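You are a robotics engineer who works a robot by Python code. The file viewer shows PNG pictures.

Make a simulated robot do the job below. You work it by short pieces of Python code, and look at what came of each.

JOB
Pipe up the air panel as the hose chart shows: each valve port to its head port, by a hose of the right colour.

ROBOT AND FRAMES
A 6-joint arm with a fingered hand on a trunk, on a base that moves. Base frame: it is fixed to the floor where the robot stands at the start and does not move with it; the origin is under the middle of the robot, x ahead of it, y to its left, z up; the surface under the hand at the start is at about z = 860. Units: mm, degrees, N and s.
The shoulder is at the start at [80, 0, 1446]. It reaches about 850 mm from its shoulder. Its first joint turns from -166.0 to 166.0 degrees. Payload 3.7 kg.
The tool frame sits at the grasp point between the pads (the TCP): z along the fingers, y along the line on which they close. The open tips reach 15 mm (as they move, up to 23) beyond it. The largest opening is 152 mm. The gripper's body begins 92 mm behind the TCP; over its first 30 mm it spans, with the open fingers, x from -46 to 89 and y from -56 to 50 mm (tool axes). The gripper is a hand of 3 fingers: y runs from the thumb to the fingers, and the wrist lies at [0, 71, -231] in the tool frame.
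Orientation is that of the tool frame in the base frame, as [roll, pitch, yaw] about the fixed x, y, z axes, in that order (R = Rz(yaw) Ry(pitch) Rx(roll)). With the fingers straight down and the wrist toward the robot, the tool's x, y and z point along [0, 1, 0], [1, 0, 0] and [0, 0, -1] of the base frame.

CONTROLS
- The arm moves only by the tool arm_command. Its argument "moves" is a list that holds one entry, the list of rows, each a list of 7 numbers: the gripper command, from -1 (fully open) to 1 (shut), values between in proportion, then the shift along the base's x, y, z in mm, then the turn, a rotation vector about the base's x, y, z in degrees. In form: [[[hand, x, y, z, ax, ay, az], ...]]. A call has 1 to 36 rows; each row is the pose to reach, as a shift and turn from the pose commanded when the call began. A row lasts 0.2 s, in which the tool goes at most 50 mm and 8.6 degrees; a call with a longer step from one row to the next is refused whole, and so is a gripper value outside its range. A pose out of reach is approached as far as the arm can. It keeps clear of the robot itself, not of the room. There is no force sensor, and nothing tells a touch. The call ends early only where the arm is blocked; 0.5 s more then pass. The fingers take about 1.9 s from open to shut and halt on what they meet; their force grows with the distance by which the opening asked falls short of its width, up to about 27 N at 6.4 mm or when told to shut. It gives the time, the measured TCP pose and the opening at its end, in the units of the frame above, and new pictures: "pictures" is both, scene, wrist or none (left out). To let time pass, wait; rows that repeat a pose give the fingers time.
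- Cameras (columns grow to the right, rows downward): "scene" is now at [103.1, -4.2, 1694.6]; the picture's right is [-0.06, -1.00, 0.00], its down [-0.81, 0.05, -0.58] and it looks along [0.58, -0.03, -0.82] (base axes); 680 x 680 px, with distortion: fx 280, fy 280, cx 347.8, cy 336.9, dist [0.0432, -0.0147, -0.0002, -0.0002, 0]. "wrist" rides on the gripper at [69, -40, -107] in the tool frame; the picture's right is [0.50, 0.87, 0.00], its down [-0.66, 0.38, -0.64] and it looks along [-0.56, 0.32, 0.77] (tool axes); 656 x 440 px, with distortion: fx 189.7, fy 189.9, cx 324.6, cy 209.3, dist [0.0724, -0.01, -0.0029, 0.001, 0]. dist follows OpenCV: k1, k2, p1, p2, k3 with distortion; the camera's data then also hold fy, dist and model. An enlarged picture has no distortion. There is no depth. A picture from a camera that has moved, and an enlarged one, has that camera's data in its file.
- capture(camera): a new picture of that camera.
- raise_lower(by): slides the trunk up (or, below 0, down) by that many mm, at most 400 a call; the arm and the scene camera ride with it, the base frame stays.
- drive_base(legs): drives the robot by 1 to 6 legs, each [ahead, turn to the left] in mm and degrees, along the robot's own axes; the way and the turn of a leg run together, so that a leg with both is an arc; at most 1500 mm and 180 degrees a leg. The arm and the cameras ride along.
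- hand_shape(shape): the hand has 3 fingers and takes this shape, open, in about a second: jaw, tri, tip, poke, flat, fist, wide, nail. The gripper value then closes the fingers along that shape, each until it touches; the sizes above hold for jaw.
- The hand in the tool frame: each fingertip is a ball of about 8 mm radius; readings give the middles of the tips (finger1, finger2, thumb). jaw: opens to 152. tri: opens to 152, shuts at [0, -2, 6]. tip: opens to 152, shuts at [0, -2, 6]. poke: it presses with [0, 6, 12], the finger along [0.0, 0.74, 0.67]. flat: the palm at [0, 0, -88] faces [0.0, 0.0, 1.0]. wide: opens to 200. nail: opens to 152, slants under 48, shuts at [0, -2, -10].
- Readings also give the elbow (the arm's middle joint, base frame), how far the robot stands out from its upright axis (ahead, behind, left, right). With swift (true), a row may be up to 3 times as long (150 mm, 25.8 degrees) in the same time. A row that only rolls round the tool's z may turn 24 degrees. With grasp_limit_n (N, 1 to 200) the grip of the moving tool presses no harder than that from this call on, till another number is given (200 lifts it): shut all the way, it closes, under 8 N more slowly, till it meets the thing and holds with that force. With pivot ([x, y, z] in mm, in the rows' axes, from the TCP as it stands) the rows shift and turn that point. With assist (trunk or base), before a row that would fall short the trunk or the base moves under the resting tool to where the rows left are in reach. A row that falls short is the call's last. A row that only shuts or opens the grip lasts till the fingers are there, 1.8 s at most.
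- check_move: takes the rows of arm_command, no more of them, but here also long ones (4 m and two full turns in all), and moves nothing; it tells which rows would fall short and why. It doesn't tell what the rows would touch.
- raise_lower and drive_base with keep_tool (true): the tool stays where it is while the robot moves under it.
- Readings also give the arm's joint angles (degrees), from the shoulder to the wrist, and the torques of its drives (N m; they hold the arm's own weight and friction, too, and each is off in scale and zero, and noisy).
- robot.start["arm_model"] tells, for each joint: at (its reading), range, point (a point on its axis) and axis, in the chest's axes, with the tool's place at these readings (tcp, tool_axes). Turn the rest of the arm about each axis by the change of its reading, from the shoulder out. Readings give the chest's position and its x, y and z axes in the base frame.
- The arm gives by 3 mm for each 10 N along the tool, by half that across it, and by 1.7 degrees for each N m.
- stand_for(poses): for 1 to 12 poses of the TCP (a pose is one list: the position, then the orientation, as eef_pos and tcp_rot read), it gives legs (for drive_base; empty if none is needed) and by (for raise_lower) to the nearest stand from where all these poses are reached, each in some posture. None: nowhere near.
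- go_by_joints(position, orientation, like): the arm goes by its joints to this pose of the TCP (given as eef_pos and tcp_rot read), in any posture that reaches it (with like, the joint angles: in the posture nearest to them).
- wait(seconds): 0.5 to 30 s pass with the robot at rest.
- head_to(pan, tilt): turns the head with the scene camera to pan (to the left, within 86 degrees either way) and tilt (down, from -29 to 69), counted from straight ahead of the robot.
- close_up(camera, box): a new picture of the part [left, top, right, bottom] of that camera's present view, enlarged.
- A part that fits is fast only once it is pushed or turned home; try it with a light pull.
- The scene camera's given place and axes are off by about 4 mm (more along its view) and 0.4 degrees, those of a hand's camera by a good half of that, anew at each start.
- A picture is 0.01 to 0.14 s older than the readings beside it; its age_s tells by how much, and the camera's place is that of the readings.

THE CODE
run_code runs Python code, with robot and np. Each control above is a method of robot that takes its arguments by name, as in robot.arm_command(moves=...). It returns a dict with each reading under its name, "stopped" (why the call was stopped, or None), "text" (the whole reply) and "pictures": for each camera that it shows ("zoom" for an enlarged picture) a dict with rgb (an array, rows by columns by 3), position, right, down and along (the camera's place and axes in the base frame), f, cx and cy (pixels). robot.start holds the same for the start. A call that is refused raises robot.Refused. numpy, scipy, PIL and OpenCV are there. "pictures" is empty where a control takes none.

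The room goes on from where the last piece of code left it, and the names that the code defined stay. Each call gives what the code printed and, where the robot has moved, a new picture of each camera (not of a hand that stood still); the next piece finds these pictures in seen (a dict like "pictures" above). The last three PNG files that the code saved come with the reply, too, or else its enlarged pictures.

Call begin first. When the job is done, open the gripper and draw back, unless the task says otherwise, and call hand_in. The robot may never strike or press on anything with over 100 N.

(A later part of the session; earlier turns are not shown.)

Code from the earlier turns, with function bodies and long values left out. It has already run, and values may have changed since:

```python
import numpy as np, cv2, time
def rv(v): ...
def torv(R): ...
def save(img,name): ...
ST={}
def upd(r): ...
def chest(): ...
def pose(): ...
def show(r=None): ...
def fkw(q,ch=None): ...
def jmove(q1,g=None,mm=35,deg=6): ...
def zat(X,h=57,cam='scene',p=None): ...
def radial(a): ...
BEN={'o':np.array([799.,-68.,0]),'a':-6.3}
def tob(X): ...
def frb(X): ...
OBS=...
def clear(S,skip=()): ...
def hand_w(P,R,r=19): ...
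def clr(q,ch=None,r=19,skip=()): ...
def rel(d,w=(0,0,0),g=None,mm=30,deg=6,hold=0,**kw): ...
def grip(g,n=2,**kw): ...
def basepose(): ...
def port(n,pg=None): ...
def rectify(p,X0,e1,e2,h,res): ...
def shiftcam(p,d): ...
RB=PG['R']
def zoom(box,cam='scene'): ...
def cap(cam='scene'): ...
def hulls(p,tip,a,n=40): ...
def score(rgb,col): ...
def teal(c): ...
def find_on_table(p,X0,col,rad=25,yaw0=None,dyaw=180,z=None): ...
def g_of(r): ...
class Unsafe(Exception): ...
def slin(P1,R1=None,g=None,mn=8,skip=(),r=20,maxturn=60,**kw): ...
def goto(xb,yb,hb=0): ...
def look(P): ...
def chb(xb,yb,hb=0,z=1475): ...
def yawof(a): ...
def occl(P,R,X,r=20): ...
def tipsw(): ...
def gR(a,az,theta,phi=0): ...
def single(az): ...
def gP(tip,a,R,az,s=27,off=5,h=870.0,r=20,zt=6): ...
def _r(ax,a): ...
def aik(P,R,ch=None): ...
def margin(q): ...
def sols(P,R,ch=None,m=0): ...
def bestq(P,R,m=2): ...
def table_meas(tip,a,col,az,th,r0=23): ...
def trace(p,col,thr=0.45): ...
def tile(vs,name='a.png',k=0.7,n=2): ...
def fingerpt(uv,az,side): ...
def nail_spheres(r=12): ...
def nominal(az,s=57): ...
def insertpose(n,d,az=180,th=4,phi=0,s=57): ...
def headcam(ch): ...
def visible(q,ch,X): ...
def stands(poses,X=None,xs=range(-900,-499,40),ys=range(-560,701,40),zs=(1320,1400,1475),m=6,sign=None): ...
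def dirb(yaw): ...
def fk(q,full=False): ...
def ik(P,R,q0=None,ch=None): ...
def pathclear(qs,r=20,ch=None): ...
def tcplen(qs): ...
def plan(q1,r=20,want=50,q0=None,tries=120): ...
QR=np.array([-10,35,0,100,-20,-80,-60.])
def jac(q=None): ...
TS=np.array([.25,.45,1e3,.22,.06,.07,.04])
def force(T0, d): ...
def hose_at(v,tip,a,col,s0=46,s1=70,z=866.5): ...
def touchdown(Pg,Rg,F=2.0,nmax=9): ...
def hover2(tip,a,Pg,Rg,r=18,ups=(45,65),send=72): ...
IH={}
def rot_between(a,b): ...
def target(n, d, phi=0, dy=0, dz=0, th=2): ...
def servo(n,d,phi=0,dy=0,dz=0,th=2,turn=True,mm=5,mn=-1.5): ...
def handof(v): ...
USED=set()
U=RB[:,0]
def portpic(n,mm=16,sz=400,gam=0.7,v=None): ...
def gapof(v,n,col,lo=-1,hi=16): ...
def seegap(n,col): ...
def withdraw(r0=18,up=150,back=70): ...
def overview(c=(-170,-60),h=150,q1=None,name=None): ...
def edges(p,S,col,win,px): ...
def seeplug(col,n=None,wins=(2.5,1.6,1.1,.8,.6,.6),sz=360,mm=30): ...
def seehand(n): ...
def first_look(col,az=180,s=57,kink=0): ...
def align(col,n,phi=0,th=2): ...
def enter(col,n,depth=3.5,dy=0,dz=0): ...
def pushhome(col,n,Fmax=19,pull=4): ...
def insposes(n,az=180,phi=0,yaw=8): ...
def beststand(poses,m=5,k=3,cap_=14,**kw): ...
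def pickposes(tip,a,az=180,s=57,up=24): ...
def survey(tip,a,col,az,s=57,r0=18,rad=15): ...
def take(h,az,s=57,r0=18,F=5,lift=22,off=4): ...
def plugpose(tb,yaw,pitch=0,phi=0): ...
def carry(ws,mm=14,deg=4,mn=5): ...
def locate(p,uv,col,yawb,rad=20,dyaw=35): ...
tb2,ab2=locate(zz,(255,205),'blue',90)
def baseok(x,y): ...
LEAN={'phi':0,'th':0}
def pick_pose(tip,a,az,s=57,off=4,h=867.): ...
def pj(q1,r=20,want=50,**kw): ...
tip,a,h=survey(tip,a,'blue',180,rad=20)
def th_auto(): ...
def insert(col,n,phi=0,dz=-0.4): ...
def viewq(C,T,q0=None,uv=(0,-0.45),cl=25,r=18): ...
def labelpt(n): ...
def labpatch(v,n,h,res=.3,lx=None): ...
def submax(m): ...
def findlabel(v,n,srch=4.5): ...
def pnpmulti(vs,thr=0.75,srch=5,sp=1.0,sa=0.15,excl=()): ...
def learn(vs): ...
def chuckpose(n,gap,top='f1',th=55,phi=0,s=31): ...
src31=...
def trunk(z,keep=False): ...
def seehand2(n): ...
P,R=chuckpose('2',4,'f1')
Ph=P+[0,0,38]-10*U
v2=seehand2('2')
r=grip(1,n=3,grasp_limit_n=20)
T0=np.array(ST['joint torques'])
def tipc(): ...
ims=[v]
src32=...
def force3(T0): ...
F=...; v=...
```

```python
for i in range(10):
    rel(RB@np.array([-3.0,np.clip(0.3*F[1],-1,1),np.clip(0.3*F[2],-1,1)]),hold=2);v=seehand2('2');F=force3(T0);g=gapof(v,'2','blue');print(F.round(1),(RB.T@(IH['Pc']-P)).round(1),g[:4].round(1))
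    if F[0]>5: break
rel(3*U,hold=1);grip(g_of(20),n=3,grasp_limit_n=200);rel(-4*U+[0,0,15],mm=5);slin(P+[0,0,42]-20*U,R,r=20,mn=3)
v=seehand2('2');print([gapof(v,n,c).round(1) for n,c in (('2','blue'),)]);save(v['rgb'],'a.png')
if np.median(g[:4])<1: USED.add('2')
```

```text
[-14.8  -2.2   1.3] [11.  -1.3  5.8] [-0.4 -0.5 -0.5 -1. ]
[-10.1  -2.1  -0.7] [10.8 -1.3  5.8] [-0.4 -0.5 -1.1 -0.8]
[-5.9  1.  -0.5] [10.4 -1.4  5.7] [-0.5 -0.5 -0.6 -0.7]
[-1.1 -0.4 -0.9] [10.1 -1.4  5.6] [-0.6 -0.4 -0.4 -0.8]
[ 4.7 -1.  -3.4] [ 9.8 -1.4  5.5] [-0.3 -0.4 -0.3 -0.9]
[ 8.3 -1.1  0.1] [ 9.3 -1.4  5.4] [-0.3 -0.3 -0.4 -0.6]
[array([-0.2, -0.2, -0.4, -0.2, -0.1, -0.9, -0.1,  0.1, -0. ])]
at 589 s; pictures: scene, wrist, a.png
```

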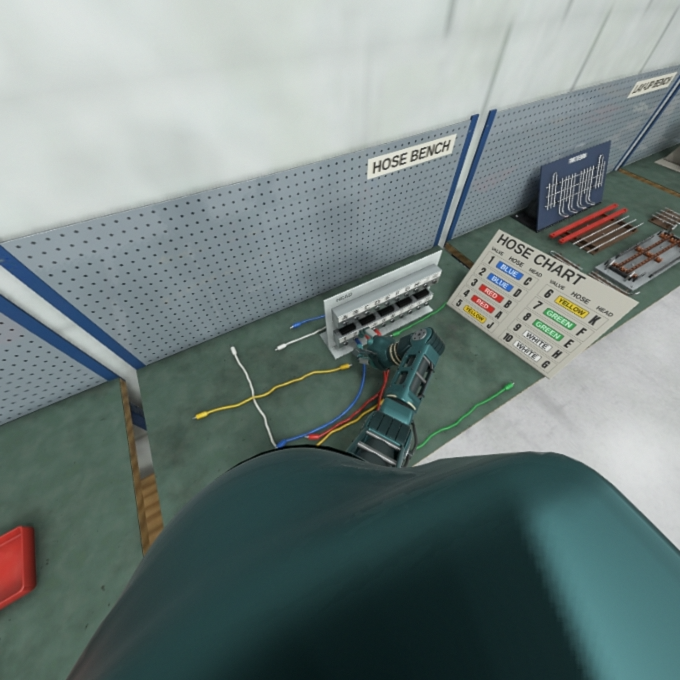

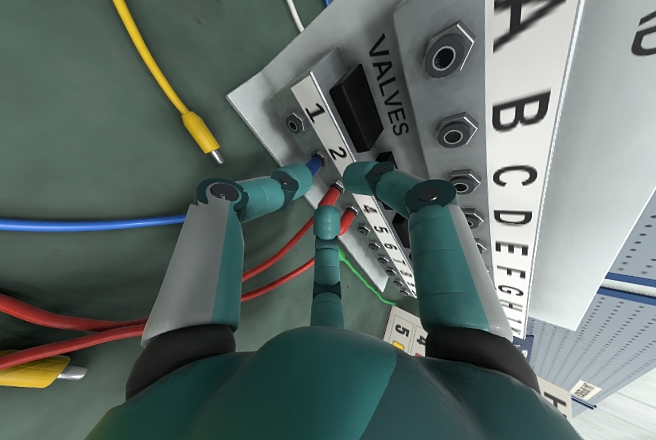

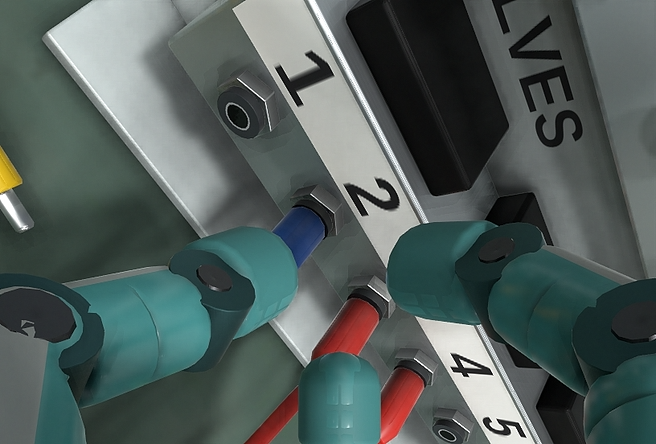

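```python
src33=r'''
def rearof(n): return RB.T@(IH['Pc']+IH['Rc']@(IH['t']-42*IH['a'])-port(n))
def pushhome(col,n,Fmax=21,pull=4.5):
    U=RB[:,0];T0=IH['T0'];log=[];hit=0;F=force3(T0);grip(1,n=2,grasp_limit_n=14)
    for i in range(16):
        w=torv(rv(-RB[:,1]*min(2,max(0,-F[0])*.12))@IH['R0']@IH['Rc'].T);rear=rearof(n)
        cor=np.clip(-0.5*rear[1:]+0.2*F[1:],-1.5,1.5)
        rel(RB@np.r_[3.0 if IH['gap']>1 else 1.5,cor],np.clip(0.7*w,-1.2,1.2),hold=2);F=force3(T0);g=seegap(n,col)
        c=min(clear(hand_w(IH['Pc'],IH['Rc'],8)).values());log.append(f'{F[0]:.0f}/{g:.1f}')
        hit+=g<0.6
        if hit>=2 and F[0]<-12 or F[0]<-Fmax or c<-4 or ST['grip_width']<2: break
    print('push F/gap',' '.join(log),'clear',round(c,1),'side',F[1:].round(1),'w',ST['grip_width']);ims=[portpic(n,v=IH['v'],sz=360)];log=[];home=g<0.8
    for i in range(10):
        if not home and F[0]>-2.5: break
        cor=np.clip(-0.5*rearof(n)[1:]+0.2*F[1:],-1.2,1.2);w=torv(IH['R0']@IH['Rc'].T)
        rel(RB@np.r_[-3.2,cor],np.clip(.6*w,-1,1),mm=2,hold=2);F=force3(T0);g=seegap(n,col);log.append(f'{F[0]:.0f}/{g:.1f}')
        if F[0]>pull or (home and g>2.5): break
    print('pull F/gap',' '.join(log));ims.append(portpic(n,v=IH['v'],sz=360))
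    ok=home and g<1.0 and F[0]>pull
    if ok: rel(0.6*F[0]*U,mm=2,hold=1);USED.add(n)
    return ims,ok
def insert(col,n,phi=0,dz=-0.4):
    U=RB[:,0];ims=align(col,n,phi,th=min(4.,th_auto()))[1:];ims+=enter(col,n,depth=4,dz=dz)[1:];good=False
    for i in range(4):
        cor=np.clip(-0.7*rearof(n)[1:],-2,2)*(i>0 or -force3(IH['T0'])[0]>1)
        rel(RB@np.r_[1.8,cor],hold=2);g=seegap(n,col);e=RB.T@(IH['Pc']+IH['Rc']@IH['t']-port(n));f=force3(IH['T0'])[0];print('in',e.round(1),round(g,1),round(f,1))
        if g<8.5 and abs(11.7-e[0]-g)<3.5 and np.ptp(gapof(IH['v'],n,col)[1:-1])<2.0: good=True;break
        if f<-7 or abs(11.7-e[0]-g)>4.5: break
    ims.append(portpic(n,v=IH['v'],sz=360));ok=None
    if good:
        im2,ok=pushhome(col,n);ims+=im2[-1:]
    tile(ims,k=.7,n=4);print({True:'SEATED',False:'PART WAY',None:'CHECK'}[ok]);return ok
def chuckplan(n):
    best=None;x,y,h=basepose()
    for top in ('f1','th'):
      for z in range(1478,1299,-20):
        P,R=chuckpose(n,4,top);ch=chb(x,y,h,z);qs=[sols(P+d,R,ch) for d in (0*U,26*U,np.array([0,0,48])-30*U)]
        if all(qs):
            m=min(margin(q[0]) for q in qs)-(top=='th')*3
            if best is None or min(m,12)>min(best[0],12): best=(m,top,z)
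    return best
def chuckpush(col,n,Fmax=36):
    U=RB[:,0];b=chuckplan(n);print('chuck',b)
    if b is None or b[0]<2: raise Unsafe('no chuck pose from here')
    upd(robot.hand_shape(shape='jaw'));grip(g_of(20),grasp_limit_n=200);trunk(b[2],keep=True)
    P,R=chuckpose(n,4,b[1]);Ph=P+[0,0,38]-10*U;pj(bestq(Ph-20*U+[0,0,10],R,1),r=21,want=30);slin(Ph,R,r=21,mn=3,hold=1)
    seehand2(n);rel(P+[0,0,16]-IH['Pc'],torv(R@IH['Rc'].T),mm=6,hold=1);v=seehand2(n);g=gapof(v,n,col);print('gap before',g.round(1));ims=[v]
    if not 1<np.median(g[:5])<9: tile(ims);raise Unsafe('gap not as expected')
    rel(P-IH['Pc'],mm=4,hold=2);grip(1,n=2,grasp_limit_n=4);r=grip(1,n=3,grasp_limit_n=22);print(r['fingertips'],r['grip_width'])
    if not 10<r['grip_width']<19: raise Unsafe('chuck width')
    T0=np.array(ST['joint torques']);F=np.zeros(3);log=[];hit=0
    for i in range(18):
        rel(RB@np.r_[2.5 if not hit else 1.,np.clip(0.3*F[1:],-1.5,1.5)],hold=2);v=seehand2(n);F=force3(T0);g=np.median(gapof(v,n,col)[:4]);log.append(f'{F[0]:.0f}/{g:.1f}');hit+=g<0.6
        if hit>=2 or F[0]<-Fmax or (RB.T@(IH['Pc']-P))[0]>13: break
    print('push',' '.join(log));log=[]
    for i in range(14):
        rel(RB@np.r_[-3.0,np.clip(0.3*F[1:],-1,1)],hold=2);F=force3(T0)
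        if F[0]>(5 if hit else -2): break
    v=seehand2(n);g=np.median(gapof(v,n,col)[:4]);print('pull',F.round(1),round(g,1));ok=hit>0 and g<1 and F[0]>5
    if F[0]>3: rel(3*U,hold=1)
    grip(g_of(20),n=3,grasp_limit_n=200);rel(-4*U+[0,0,15],mm=5);slin(P+[0,0,45]-25*U,R,r=20,mn=3)
    v=seehand2(n);print('gap after',gapof(v,n,col).round(1));ims.append(v);tile(ims,k=.6)
    if ok: USED.add(n)
    print('SEATED' if ok else 'CHECK');return ok
def nail():
    if ST['shape']!='nail':
        q=np.array(ST['joint angles'])
        if clr(q,r=84)[0]<25: raise Unsafe('no room to open')
        upd(robot.hand_shape(shape='nail'))
    grip(g_of(18),grasp_limit_n=200)
'''
open('lib33.py','w').write(src33); exec(src33)
pj(QR,r=20);nail()
goto(-480,270,0);trunk(1300)
T=frb([190,120,867]);q,e=viewq(frb([90,190,1090]),T,[15,50,0,60,10,-70,150],uv=(0,-0.45));print(q.round(),round(e,1),clr(q,r=18));assert clr(q,r=18)[0]>20
pj(q,r=18);w=cap('wrist');v=zat(T,130,'wrist',w)
tip,a,sc=find_on_table(v,tb2-24*ab2,'blue',rad=25,yaw0=80,dyaw=30);print(tob(tip),yawof(a)-BEN['a'],sc)
im,ok=rectify(w,frb([190,120,860]),-RB[:,1],-RB[:,0],150,.6);im=(im*ok[...,None]).astype(np.uint8)
for x in (250,275,300): cv2.line(im,(0,int((340-x)/.6)),(40,int((340-x)/.6)),(255,0,255),1)
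save(im,'a.png')
```

```text
base [-478.37  271.8    -0.14]
[  3.   9.   0. 116.  -1. -53. 143.] 0.1 (np.float64(47.9), 'table')
[[197.84 124.71 867.  ]] 92.95914020817193 0.88
at 617 s; pictures: scene, wrist, a.png
```

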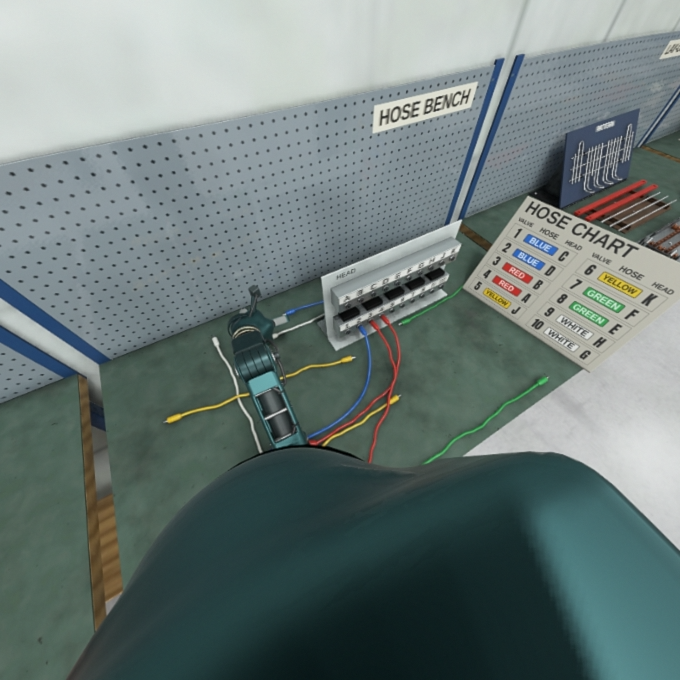

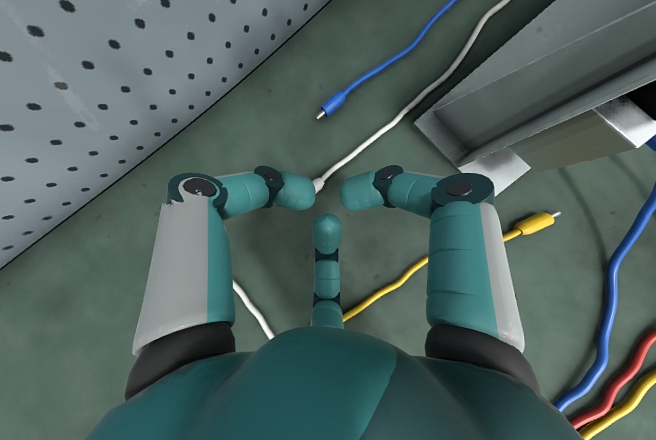

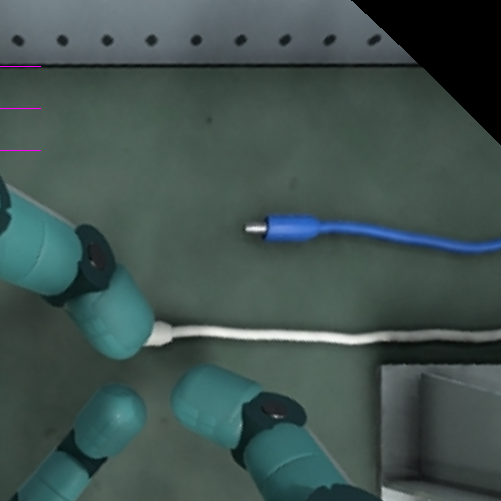

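```python
OBS['peg']=([295,-3000,860],[340,3000,1430]);OBS['foot']=([0,-386,860],[122,44,864.5]);OBS['brace1']=([58,-368,860],[118,26,940]);OBS['brace2']=([58,-368,860],[95,26,1060])
LEAN['phi']=0
for z in (1200,1240,1280):
    ch=chb(*basepose(),z);s=aik(*pick_pose(tip,a,180),ch);print(z,s[:1],clr(s[0],ch,18,skip=('table',)) if s else None)
pj(np.array([-5,25,0,110,0,-70,150.]),r=18);trunk(1230)
tip,a,h=survey(tip,a,'blue',180,rad=12)
take(h,180);first_look('blue');save(IH['im'],'a.png')
```

```text
1200 [array([ 21.46,  56.59,   0.  ,  51.1 ,  16.4 , -71.07, 155.25])] (np.float64(-0.0), 'plate')
1240 [array([ 21.46,  55.27,   0.  ,  45.21,  17.27, -64.17, 153.  ])] (np.float64(0.7), 'plate')
1280 [array([ 21.46,  55.72,   0.  ,  35.56,  18.94, -55.42, 149.69])] (np.float64(1.1), 'plate')
Traceback (most recent call last):
  File "code100", line 6, in <module>
    pj(np.array([-5,25,0,110,0,-70,150.]),r=18);trunk(1230)
                                                ~~~~~^^^^^^
Unsafe: trunk (np.float64(13.3), 'table')
at 619 s; pictures: scene, wrist
```

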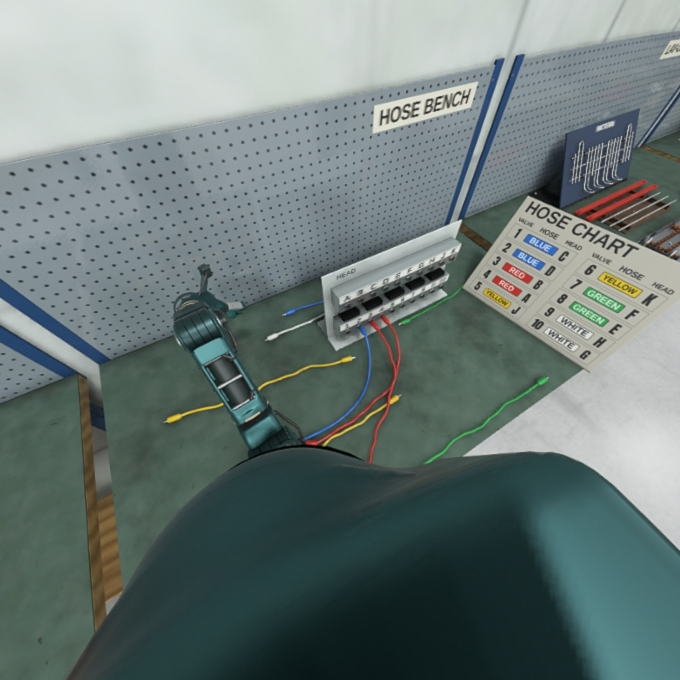

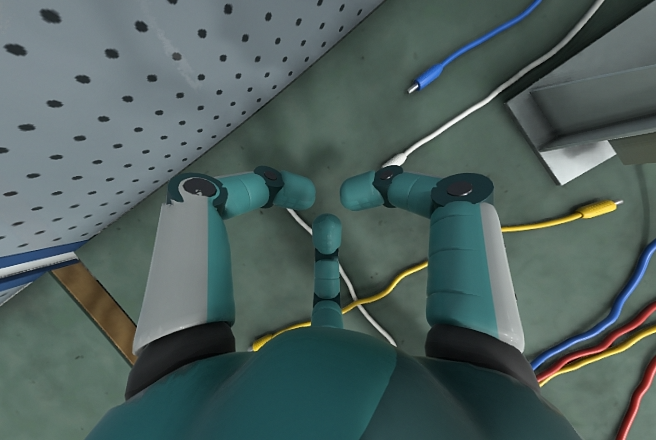

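```python
for z in (1240,1280,1320):
    ch=chb(*basepose(),z);s=aik(*pick_pose(tip,a,120),ch);print(z,s[:1],clr(s[0],ch,18,skip=('table',)) if s else None)
def insposes(n,az=180,phi=0,yaw=8):
    out=[]
    for d in (45,-28):
        t,ax=nominal(az);ax2=rv([0,0,yaw*(1 if az==180 else -1)])@ax;t=t-50*ax+50*ax2
        want=rv(-RB[:,1]*2)@U;R0=gR(want,az,0,phi);R=rot_between(R0@ax2,want)@R0;out.append((port(n)-d*U-R@t,R))
    return out
for phi in (-25,-40,-55):
    o=beststand(insposes('1',120,phi),m=2,k=2,zs=(1280,1340,1410,1478));print(phi,o)
    P,R=insposes('1',120,phi)[1];print('  ',min(clear(hand_w(P-16*U,R,10)).items(),key=lambda x:x[1]))
```

```text
1240 [array([  14.19,   63.23,    0.  ,   27.85,  -29.37,  -62.75, -130.29])] (np.float64(36.0), 'foot')
1280 [] None
1320 [] None
-25 [(-500, 280, 1478, 10, 0, [[24, 21, 64, -49, -105, -41], [20, 40, 28, -45, -96, -26]]), (-475, 240, 1478, 5, 0, [[20, 13, 76, -49, -110, -41], [16, 28, 52, -45, -107, -32]])]
   ('vblock', np.float64(6.388950360054032))
-40 [(-475, 240, 1478, 5, 0, [[13, 13, 68, -57, -110, -25], [11, 29, 41, -53, -105, -15]]), (-500, 280, 1410, 3, 0, [[18, 17, 77, -63, -112, -40], [15, 32, 52, -59, -110, -29]])]
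   ('vblock', np.float64(9.008211927109087))
-55 [(-500, 280, 1410, 3, 0, [[13, 17, 67, -71, -112, -24], [11, 35, 35, -65, -109, -9]])]
   ('vblock', np.float64(9.117168016280832))
at 619 s; pictures: none, as the robot has not moved
```

```python
pj(np.array([-5,50,0,85,-20,-80,-120.]),r=18);trunk(1232)
tip,a,h=survey(tip,a,'blue',120,rad=12)
take(h,120)
src34=r'''
def first_look(col,az=180,s=57,kink=0):
    IH.clear();IH['az']=az;t,ax=nominal(az,s);best=None;P,R=handof(cap('wrist'));v=zat(P+R@(t-20*ax),60,'wrist');P,R=handof(v);sg=np.sign(np.cross(ax,radial(single(az)))[2])
    m=np.clip((score(v['rgb'],col)-(0.2 if col!='white' else .7))/.2,0,1);m[teal(v['rgb'].astype(float))]=0.3
    for k in kink+sg*np.arange(-30,41,5):
        for pt in (-10,0,10,20):
            for ds in (-4,0,4):
                ak=radial(az+k)*np.cos(np.radians(pt))+[0,0,np.sin(np.radians(pt))];tk=t-(42-ds)*ax+2*radial(single(az))+[0,0,1.5]+42*ak
                M=np.zeros(m.shape,np.uint8);cv2.fillConvexPoly(M,hulls(v,P+R@tk,R@ak,16)[1].astype(np.int32),1)
                sc=((m-.5)*M).sum()-0.02*abs(pt)*M.sum()/10
                if best is None or sc>best[0]: best=(sc,tk,ak)
    IH['t'],IH['a']=best[1:];seeplug(col,None,wins=(4,3,2,1.2,.8,.6))
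def wides():
    return [zoom([230,170,450,317],'wrist'),zoom([10,120,250,281] if IH.get('az')!=120 else [406,120,646,281],'wrist')]
def flexq(tb,yaw,q0,m=6,cl=25):
    best=None
    for pitch in (0,15,30,45,60,75):
        for phi in range(-75,76,15):
            for q in sols(*plugpose(tb,yaw,pitch,phi),m=m):
                c=pitch+abs(phi)*.8+0.25*np.abs(q-q0).max()
                if (best is None or c<best[0]) and clr(q,r=12)[0]>cl: best=(c,q,pitch,phi)
    if best is None: raise Unsafe(f'no flex pose {tb} {yaw}')
    return best[1:]
def flexcarry(ws,go=True,mm=16,deg=4):
    q=np.array(ST['joint angles'],float);qs=[q]
    for w in ws:
        if len(w)==2 and np.ndim(w[1])==2: q=min(sols(*w,m=1),key=lambda x:np.abs(x-q).sum());print('  pose',q.round())
        else: q,pt,ph=flexq(w[0],w[1],q);print('  via',w,'pitch',pt,'roll',ph,q.round())
        qs.append(q)
    c=pathclear(qs,12);tr=[fkw(a+(b-a)*t) for a,b in zip(qs,qs[1:]) for t in np.linspace(0,1,8)]
    yw=np.degrees(np.unwrap([np.radians(yawof(R@IH['a'])) for P,R,_ in tr]));print('  clear',c[0],c[2:].min(),'yaw change',round(yw[-1]-yw[0]))
    if go:
        if c.min()<min(8,c[0]-1): raise Unsafe('flexcarry clearance')
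        for q in qs[1:]:
            jmove(q,mm=mm,deg=deg)
            if not 2<ST['grip_width']<10: raise Unsafe('lost grip')
        rel([0,0,0],hold=2)
'''
open('lib34.py','w').write(src34); exec(src34)
for f in ('lib23.py','lib21.py'):
    s_=open(f).read().replace("[v,zoom([230,170,450,317],'wrist'),zoom([10,120,250,281],'wrist')]","[v]+wides()").replace("[zoom([230,170,450,317],'wrist'),(v:=zoom([10,120,250,281],'wrist'))]","(vs:=wides())").replace("handof(shiftcam(v,d));IH['d']=d;IH['names']=names","handof(shiftcam(vs[0],d));IH['d']=d;IH['names']=names");open(f,'w').write(s_)
import ast
for f,names in (('lib23.py',('seeplug','seehand')),('lib21.py',('seegap',))):
    t_=ast.parse(open(f).read());exec(compile(ast.Module([n for n in t_.body if getattr(n,'name','') in names],[]),f,'exec'))
first_look('blue',120);save(IH['im'],'a.png')
```

```text
grasp q [  14.   64.    0.   27.  -29.  -63. -131.]
plug [1013.15   34.13  867.19] b [200.45 126.71 867.19] yaw 83.0 [(32, 65, 110)] 0.86
kink 2.1
touch [(869.7, 0.0), (868.9, -0.1), (869.5, 2.3)]
shut [[11.9, 7.2, -8.4], [-9.2, 5.9, -8.1], [0.4, -10.9, -8.3]] 2.4
lifted [[10.8, 6.0, -9.2], [-9.0, 5.3, -8.7], [0.4, -10.9, -8.3]] 2.8
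ih [-22.2  53.   -6.2][-0.44  0.9   0.04](24, 67)
at 643 s; pictures: scene, wrist, b.png, a.png
```

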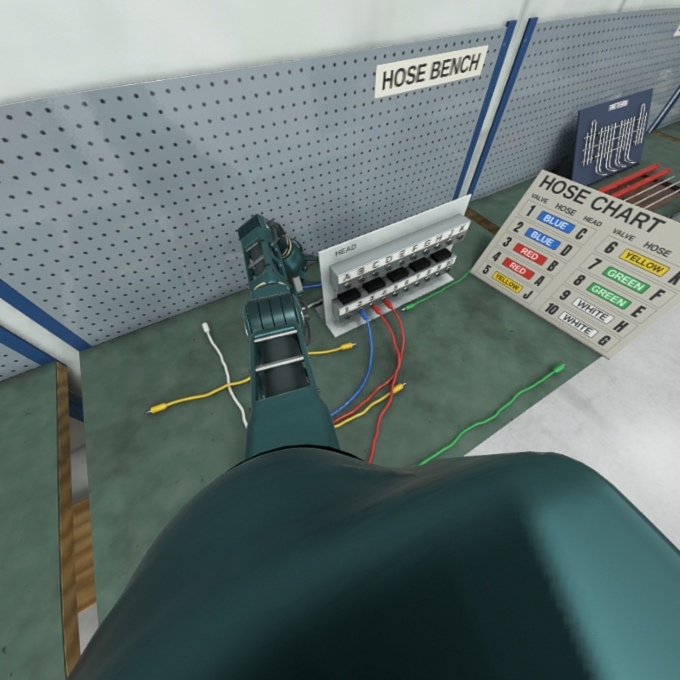

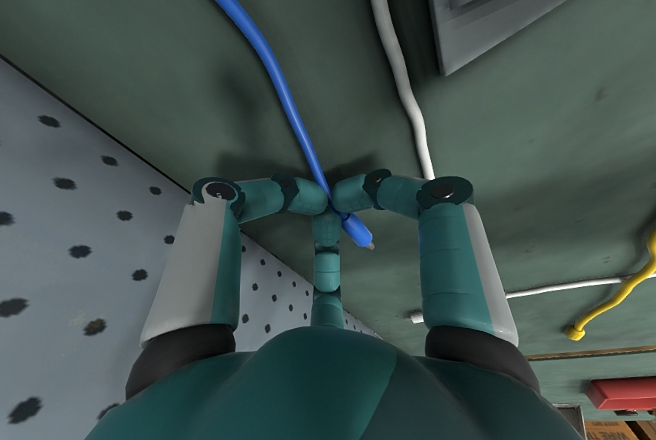

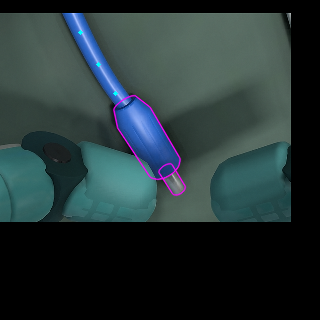

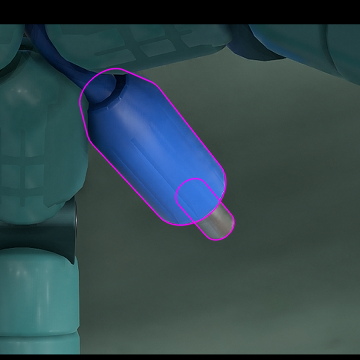

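```python
src35=r'''
def pinchgap(az=None):
    T=np.array(ST['fingertips']);sd=radial(single(az or IH['az']));d=np.sort(T@sd);return d[2]-d[:2].mean()
def held(az=None): return 14.3<pinchgap(az)<24
'''
open('lib35.py','w').write(src35); exec(src35)
for f,names in (('lib34.py',('flexcarry',)),('lib24.py',('take',)),('lib33.py',('pushhome',))):
    s_=open(f).read().replace("not 2<ST['grip_width']<10","not held()").replace("not 2.5<ST['grip_width']<10","not held(az)").replace("ST['grip_width']<2:","not held():");open(f,'w').write(s_)
    t_=ast.parse(s_);exec(compile(ast.Module([n for n in t_.body if getattr(n,'name','') in names],[]),f,'exec'))
print(pinchgap())
P,R=pose();slin(P+RB@[-15,120,60],R,r=12,mm=12);slin(P+RB@[-40,260,90],R,r=12,mm=12);trunk(1478);print(pinchgap(),tob(pose()[0]))
flexcarry([([90,430,1300],70)]);p=look(frb([100,200,900]));print(pinchgap())
```

```text
17.026983597145026
17.026983597145026 [[ 166.21  328.42 1214.1 ]]
  via ([90, 430, 1300], 70) pitch 0 roll -45 [ -34.   37.    0.  115.  -80. -108. -106.]
  clear 85.4 96.0 yaw change -22
17.026983597145026
at 658 s; pictures: scene, wrist
```

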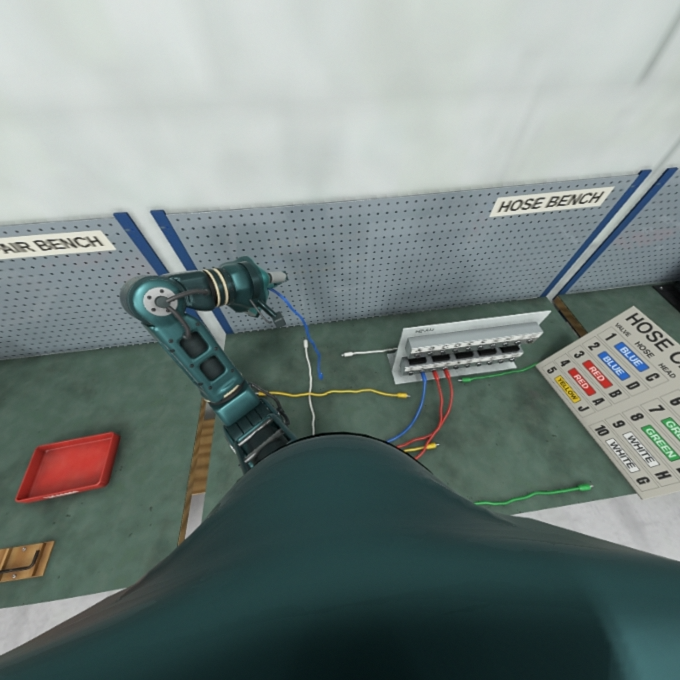

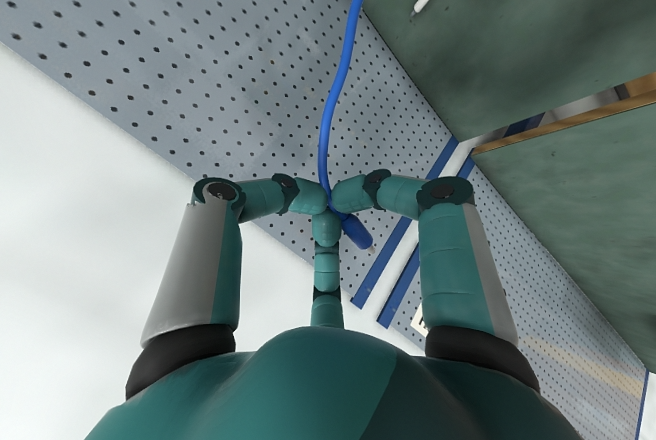

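```python
flexcarry([([90,430,1340],70)])
upd(robot.drive_base(legs=[[-180,0]]));print(basepose(),tob(pose()[0]),pinchgap())
flexcarry([([-20,380,1340],20),([-20,300,1330],-30),([-70,200,1130],-45),([-110,90,1010],-40)],go=False)
```

```text
via ([90, 430, 1340], 70) pitch 0 roll -60 [-38.  34.   0. 119. -87. -98. -99.]
  clear 197.0 199.4 yaw change 0
(np.float64(-658.1885094454391), np.float64(271.71349054004764), np.float64(-0.3408597918280689)) [[-100.34  374.56 1341.5 ]] 17.026983597145026
  via ([-20, 380, 1340], 20) pitch 75 roll 0 [ -10.   27.    0.  122.  -10. -107.  -31.]
  via ([-20, 300, 1330], -30) pitch 75 roll 30 [  -9.   24.    0.  123.  -18. -107.  -13.]
  via ([-70, 200, 1130], -45) pitch 60 roll 15 [  -7.   12.    0.  106.  -24. -103.   16.]
  via ([-110, 90, 1010], -40) pitch 45 roll 0 [   9.   12.    0.   90.  -20. -101.    8.]
  clear 291.8 82.4 yaw change -110
at 663 s; pictures: scene, wrist
```

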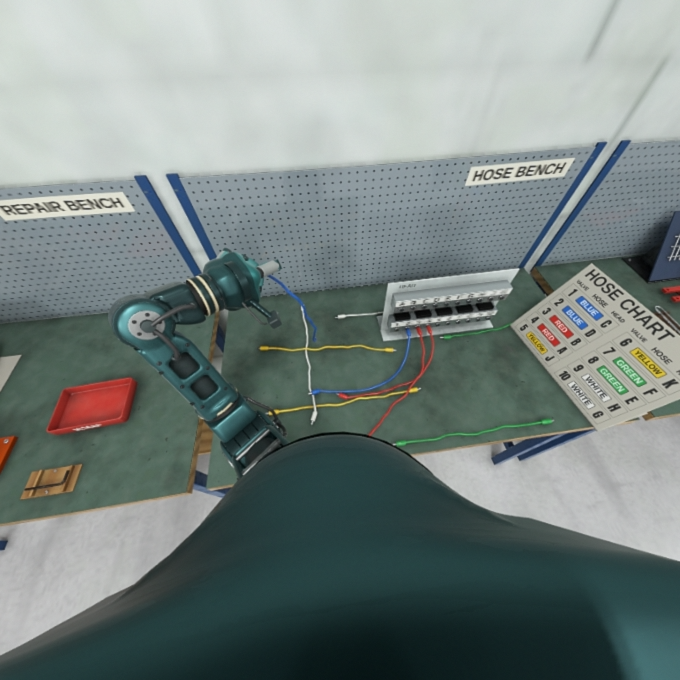

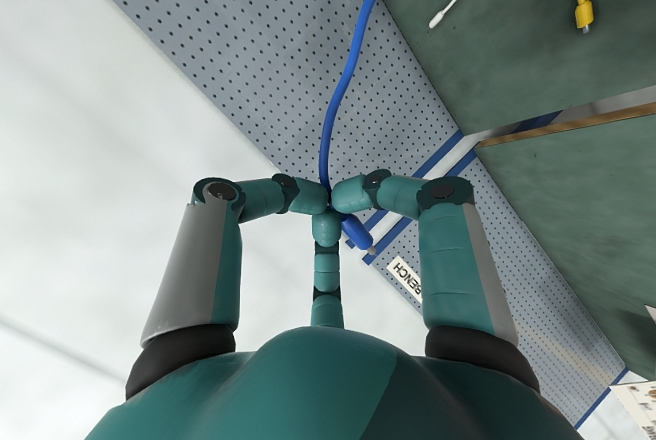

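```python
flexcarry([([-40,430,1370],10),([-50,400,1340],-40),([-70,300,1260],-60),([-90,170,1120],-55),([-110,70,1010],-40)])
p=look(frb([-100,250,870]));print(pinchgap())
P1,R1=target('1',45,phi=-25,dz=10,th=3)
for x in (-560,-530,-500):
    ch=chb(x,272,0,1478);print(x,aik(*pose(),ch)[:1],aik(P1,R1,ch)[:1],aik(P1+73*U,R1,ch)[:1])
```

```text
via ([-40, 430, 1370], 10) pitch 75 roll 60 [   5.   39.    0.   99.   43. -108.  -57.]
  via ([-50, 400, 1340], -40) pitch 75 roll 45 [ -24.   24.    0.  125.  -23. -109.   -5.]
  via ([-70, 300, 1260], -60) pitch 0 roll 75 [  13.   19.    0.  122.   65. -107.   39.]
  via ([-90, 170, 1120], -55) pitch 15 roll 75 [  33.   12.    0.   97.   56. -108.  -15.]
  via ([-110, 70, 1010], -40) pitch 45 roll 0 [  12.   12.    0.   89.  -20. -100.    6.]
  clear 291.8 74.7 yaw change -110
17.26800900092946
-560 [array([  16.11,   -3.16,    0.  ,  108.  ,  -19.6 , -102.11,    0.3 ])] [array([  19.76,   28.68,    0.  ,   53.12,  -47.93, -101.19,  -37.5 ])] []
-530 [array([  18.02,   -7.95,    0.  ,  112.82,  -19.47, -101.53,   -1.49])] [array([  21.14,   22.24,    0.  ,   64.04,  -48.99, -103.13,  -41.86])] [array([ 18.06,  43.3 ,   0.  ,  24.77, -46.09, -93.  , -26.25])]
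-500 [array([  20.43,  -12.75,    0.  ,  117.12,  -19.26, -100.29,   -3.56])] [array([  22.72,   16.64,    0.  ,   72.79,  -49.87, -103.98,  -45.37])] [array([ 19.21,  31.96,   0.  ,  47.22, -47.41, -99.81, -35.15])]
at 691 s; pictures: scene, wrist
```

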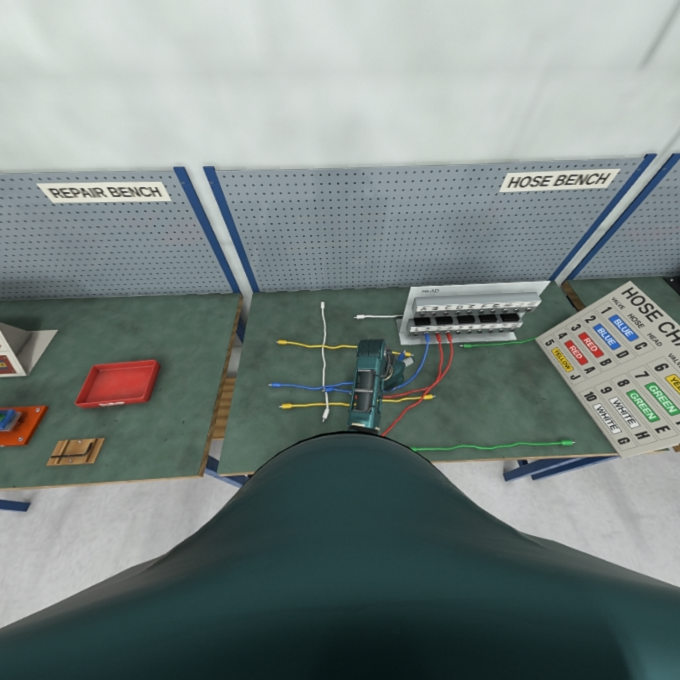

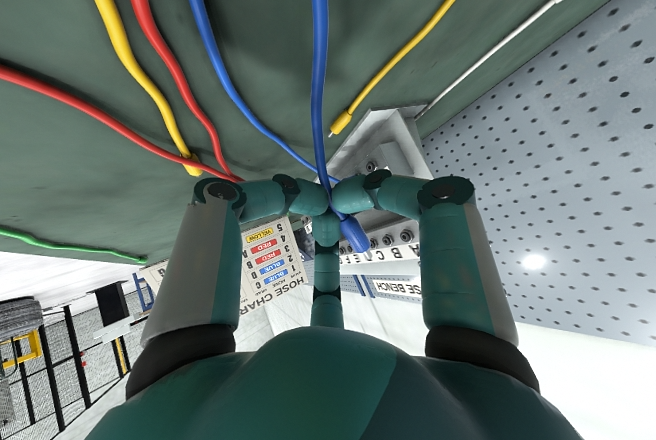

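```python
r=upd(robot.drive_base(legs=[[150,0]],keep_tool=True));print(basepose(),r['stopped'],pinchgap())
first_look('blue',120)
P1,R1=target('1',50,phi=-25,dz=25,th=3);print(aik(P1,R1)[:1],aik(P1+75*U-[0,0,25],R1)[:1])
flexcarry([(P1,R1)]);first_look('blue',120);seeplug('blue','1');save(IH['im'],'a.png');print(clear(hand_w(*target('1',-12,phi=-25,th=3),10)))
```

```text
(np.float64(-506.7957730298798), np.float64(274.37607586431164), np.float64(-0.24085979182806927)) None 17.777816622064794
ih [-24.2  50.3 -15.2][-0.48  0.86 -0.16](30, 66)
[array([  20.42,   24.94,    0.  ,   60.96,  -54.68, -111.85,  -48.88])] []
  pose [  20.   25.    0.   61.  -55. -112.  -49.]
  clear 84.4 51.7 yaw change 45
ih [-25.8  52.3 -12.3][-0.49  0.86 -0.1 ](26, 51)
ih [-25.3  51.8 -12.7][-0.49  0.87 -0.11](27, 46) e [-48.9  -0.9  21.6] yaw -1.4 pitch 0.8 ports (1)(2)(5)(6)(7)(8)156789
{'table': np.float64(47.09910443596834), 'peg': np.float64(219.88230159768466), 'plate': np.float64(28.766635669943625), 'hblock': np.float64(3.7934229169918687), 'vblock': np.float64(-1.536790175391351), 'foot': np.float64(58.86623260484413), 'coil': np.float64(5.5502421798868085), 'hports': np.float64(2.5977330939784835), 'vports': np.float64(7.973834317341655), 'brace1': np.float64(50.35833965117315), 'brace2': np.float64(45.55024217988681), 'chart': np.float64(432.4446554610823)}
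at 701 s; pictures: scene, wrist, a.png
```

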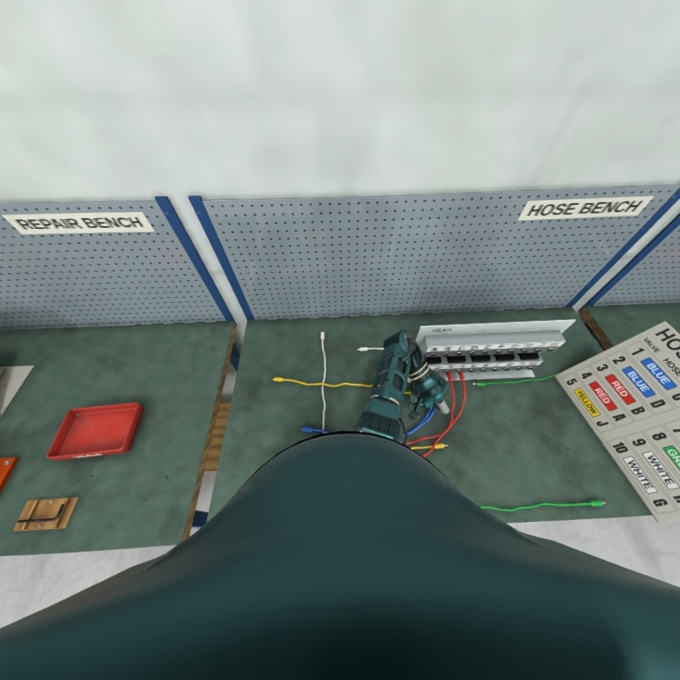

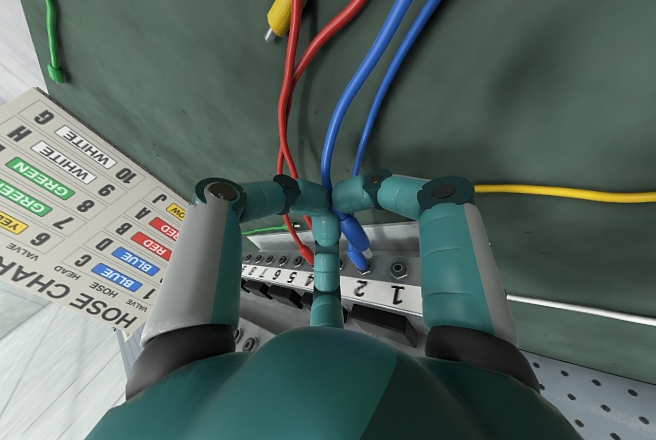

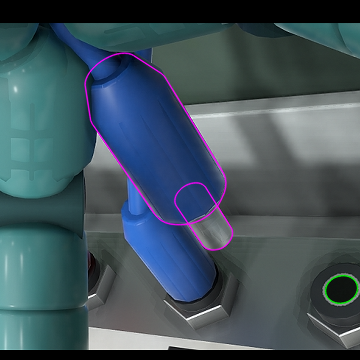

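```python
servo('1',28,phi=-25,th=4,mm=8);seeplug('blue','1')
for z in (1478,1460,1440):
    ch=chb(*basepose(),z);print(z,aik(*pose(),ch)[:1],aik(pose()[0]+55*U,pose()[1],ch)[:1])
trunk(1462,keep=True)
ok=insert('blue','1',phi=-25)
```

```text
ih [-24.1  50.5 -13.9][-0.48  0.87 -0.13](30, 61) e [-28.9   1.6   0.8] yaw 0.7 pitch 5.1 ports (4)(5)(6)1567
1478 [array([  19.92,   28.88,    0.  ,   48.95,  -51.17, -103.99,  -39.99])] []
1460 [array([  19.92,   27.46,    0.  ,   55.54,  -52.31, -107.2 ,  -44.21])] []
1440 [array([  19.92,   26.47,    0.  ,   61.67,  -53.7 , -110.3 ,  -48.55])] [array([  17.73,   41.31,    0.  ,   34.03,  -49.85, -104.06,  -36.62])]
ih [-24.   50.5 -13.9][-0.48  0.87 -0.13](30, 64) e [-28.5   1.4   0.2] yaw 0.9 pitch 5.0 ports (4)(5)(6)1567
ih [-24.2  50.7 -13.8][-0.48  0.87 -0.13](30, 63) e [-20.   -0.1   0.7] yaw 0.0 pitch 4.1 ports (1)(4)(5)156
ih [-24.1  50.6 -13.9][-0.48  0.87 -0.14](30, 61) e [-11.3   0.1  -0.3] yaw 0.2 pitch 4.2 ports (1)(3)(4)(5)(6)156
ih [-24.1  50.8 -13.9][-0.48  0.87 -0.13](28, 65) e [-6.1 -0.1 -0.4] yaw -0.1 pitch 4.1 ports (1)(3)(4)(5)56
at [-3.5 -0.2  0.3] ['(1)', '(3)', '(4)', '(5)', '5', '6']
enter [ 0.6 -0.7 -1.2] gap 13.7 expect 11.1 F 0.1
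enter [2.7 1.1 0.1] gap 10.4 expect 9.0 F -0.9
in [ 4.2  0.7 -0.2] 9.3 -2.2
in [5.2 0.1 2.2] 8.0 -3.2
push F/gap -4/6.0 -7/4.6 -9/3.9 -12/3.3 -14/0.7 -17/-0.1 -19/-0.3 clear 1.1 side [-0.4  4.1] w 0.7
pull F/gap -14/-0.1 -9/0.0 -6/-0.3 -2/-0.1 4/-0.0 8/-2.6
SEATED
at 726 s; pictures: scene, wrist, a.png
```

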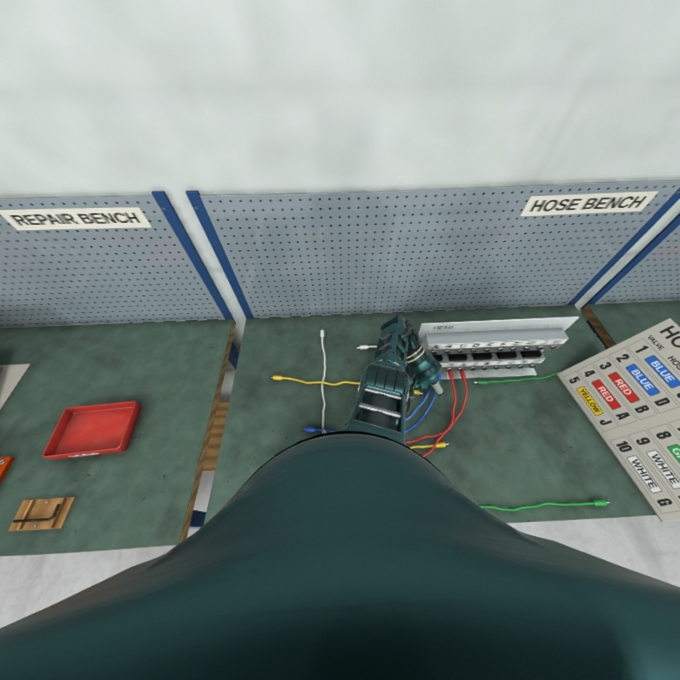

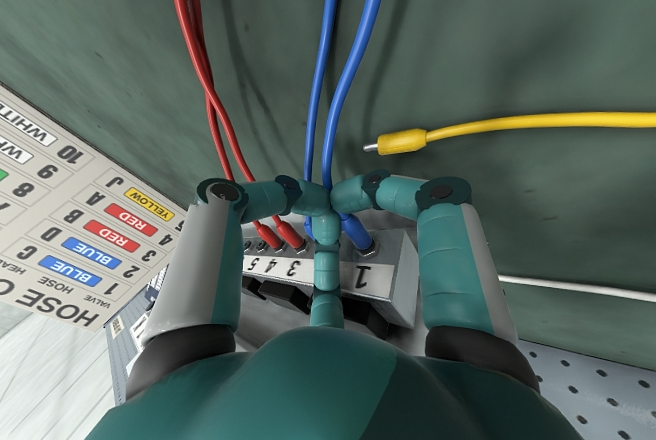

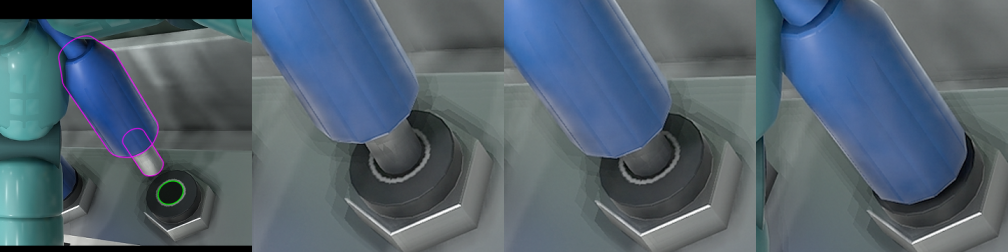

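```python
import glob, os, inspect
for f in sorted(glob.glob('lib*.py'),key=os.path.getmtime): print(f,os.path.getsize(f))
show()
print(USED)
import builtins
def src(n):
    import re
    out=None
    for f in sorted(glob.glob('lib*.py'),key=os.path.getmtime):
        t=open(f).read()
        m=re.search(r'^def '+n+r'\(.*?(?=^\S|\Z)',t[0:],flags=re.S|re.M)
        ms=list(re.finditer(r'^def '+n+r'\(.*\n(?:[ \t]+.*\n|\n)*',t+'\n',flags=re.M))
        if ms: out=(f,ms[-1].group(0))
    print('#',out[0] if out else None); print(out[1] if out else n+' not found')
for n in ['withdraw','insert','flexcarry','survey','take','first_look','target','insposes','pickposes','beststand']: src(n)
```

```text
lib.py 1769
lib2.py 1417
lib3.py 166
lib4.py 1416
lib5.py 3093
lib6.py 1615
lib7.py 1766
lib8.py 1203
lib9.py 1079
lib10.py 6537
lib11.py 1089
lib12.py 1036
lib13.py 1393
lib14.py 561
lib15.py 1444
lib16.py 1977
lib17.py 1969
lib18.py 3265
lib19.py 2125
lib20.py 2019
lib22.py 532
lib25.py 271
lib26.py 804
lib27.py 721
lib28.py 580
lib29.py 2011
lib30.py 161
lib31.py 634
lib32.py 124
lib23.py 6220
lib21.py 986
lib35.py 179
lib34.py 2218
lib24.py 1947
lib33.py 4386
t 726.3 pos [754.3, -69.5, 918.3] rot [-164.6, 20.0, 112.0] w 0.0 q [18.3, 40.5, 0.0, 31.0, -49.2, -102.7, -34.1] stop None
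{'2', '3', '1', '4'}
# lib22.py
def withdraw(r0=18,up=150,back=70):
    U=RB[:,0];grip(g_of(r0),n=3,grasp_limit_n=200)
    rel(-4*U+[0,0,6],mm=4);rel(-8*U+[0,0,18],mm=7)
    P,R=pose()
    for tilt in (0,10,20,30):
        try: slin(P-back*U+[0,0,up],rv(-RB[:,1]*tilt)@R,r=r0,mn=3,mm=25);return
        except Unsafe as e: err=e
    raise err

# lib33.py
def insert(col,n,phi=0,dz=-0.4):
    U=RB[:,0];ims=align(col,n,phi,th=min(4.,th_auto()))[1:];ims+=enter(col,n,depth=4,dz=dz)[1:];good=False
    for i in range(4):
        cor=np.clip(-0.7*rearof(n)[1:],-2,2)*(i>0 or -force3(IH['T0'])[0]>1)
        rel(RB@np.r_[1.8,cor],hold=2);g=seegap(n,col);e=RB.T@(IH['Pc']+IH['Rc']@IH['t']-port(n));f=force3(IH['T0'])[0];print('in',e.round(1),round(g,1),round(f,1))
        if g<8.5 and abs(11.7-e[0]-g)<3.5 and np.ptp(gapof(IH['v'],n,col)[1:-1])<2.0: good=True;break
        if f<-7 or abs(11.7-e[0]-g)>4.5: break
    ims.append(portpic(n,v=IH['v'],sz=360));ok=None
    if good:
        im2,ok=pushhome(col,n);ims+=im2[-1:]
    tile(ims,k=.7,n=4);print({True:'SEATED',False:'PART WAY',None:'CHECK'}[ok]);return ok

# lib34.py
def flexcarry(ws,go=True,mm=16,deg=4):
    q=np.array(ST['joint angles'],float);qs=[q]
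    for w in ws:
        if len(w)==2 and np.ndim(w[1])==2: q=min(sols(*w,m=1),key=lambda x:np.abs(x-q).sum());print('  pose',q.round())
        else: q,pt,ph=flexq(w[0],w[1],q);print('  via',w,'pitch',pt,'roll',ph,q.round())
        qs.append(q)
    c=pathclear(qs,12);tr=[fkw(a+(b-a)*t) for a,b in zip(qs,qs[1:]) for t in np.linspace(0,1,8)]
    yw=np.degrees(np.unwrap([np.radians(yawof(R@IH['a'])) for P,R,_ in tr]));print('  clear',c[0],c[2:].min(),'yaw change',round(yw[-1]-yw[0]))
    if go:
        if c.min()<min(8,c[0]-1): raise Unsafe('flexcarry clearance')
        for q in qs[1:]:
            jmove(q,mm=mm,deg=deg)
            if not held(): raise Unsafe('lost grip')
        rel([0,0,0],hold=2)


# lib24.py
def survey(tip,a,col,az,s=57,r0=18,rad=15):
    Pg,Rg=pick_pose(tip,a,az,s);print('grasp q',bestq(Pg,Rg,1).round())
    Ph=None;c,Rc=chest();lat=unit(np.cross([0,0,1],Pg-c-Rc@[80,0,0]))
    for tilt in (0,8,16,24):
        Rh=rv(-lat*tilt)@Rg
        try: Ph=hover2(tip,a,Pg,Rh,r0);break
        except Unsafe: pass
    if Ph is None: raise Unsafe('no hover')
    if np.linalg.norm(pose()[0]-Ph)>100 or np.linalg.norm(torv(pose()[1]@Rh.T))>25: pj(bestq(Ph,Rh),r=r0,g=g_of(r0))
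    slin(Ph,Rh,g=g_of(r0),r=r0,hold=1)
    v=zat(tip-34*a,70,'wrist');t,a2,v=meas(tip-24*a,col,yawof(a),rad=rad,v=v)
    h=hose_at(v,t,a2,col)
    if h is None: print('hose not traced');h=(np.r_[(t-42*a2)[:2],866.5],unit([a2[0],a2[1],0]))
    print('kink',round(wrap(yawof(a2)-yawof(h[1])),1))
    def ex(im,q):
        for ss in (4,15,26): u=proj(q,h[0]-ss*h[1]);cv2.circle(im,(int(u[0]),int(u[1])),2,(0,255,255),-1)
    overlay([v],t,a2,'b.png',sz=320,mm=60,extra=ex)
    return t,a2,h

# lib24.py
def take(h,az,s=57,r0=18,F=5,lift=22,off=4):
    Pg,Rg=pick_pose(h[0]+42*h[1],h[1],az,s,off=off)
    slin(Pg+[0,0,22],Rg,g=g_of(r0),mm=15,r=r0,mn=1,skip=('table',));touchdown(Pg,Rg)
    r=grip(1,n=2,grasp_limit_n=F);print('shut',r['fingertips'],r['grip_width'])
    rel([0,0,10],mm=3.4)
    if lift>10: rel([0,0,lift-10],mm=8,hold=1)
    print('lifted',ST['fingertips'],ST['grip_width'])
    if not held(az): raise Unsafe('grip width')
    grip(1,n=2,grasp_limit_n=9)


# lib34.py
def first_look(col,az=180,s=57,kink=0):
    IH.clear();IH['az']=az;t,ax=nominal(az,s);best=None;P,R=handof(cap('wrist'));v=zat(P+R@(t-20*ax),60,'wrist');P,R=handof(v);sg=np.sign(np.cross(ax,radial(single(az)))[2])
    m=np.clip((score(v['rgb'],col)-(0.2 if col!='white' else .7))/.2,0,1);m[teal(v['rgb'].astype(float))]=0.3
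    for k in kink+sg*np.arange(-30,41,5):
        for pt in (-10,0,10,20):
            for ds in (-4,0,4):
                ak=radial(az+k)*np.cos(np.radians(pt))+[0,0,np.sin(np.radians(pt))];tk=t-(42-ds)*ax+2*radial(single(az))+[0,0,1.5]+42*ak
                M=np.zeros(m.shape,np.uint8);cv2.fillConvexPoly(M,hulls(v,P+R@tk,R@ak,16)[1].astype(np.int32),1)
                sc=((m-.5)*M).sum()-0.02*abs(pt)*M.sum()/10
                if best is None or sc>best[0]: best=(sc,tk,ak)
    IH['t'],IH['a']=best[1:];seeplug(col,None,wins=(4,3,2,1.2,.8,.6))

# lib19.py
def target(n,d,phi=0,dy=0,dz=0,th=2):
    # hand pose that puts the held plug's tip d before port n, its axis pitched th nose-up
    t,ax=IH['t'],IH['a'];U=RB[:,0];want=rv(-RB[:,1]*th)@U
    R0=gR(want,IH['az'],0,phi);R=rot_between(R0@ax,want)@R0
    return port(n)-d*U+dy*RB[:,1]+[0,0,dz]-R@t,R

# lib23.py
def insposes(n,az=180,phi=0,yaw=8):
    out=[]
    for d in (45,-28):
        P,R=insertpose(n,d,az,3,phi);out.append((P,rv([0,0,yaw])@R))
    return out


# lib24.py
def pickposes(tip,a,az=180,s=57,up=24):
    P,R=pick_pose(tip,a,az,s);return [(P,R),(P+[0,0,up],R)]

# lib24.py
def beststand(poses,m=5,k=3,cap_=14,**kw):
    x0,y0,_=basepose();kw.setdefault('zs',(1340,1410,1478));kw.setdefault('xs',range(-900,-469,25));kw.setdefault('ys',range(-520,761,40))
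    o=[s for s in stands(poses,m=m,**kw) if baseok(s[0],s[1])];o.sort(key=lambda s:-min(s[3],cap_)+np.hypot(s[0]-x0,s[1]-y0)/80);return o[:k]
at 726 s; pictures: none, as the robot has not moved
```

```python
withdraw();show()
```

```text
Traceback (most recent call last):
  File "code110", line 1, in <module>
    withdraw();show()
    ~~~~~~~~^^
Unsafe: lin [  29.36   11.4     0.    124.02  -48.09 -121.39  -68.88] err 31.9 clear (np.float64(12.2), 'hports') dj 19
at 730 s; pictures: scene, wrist
```

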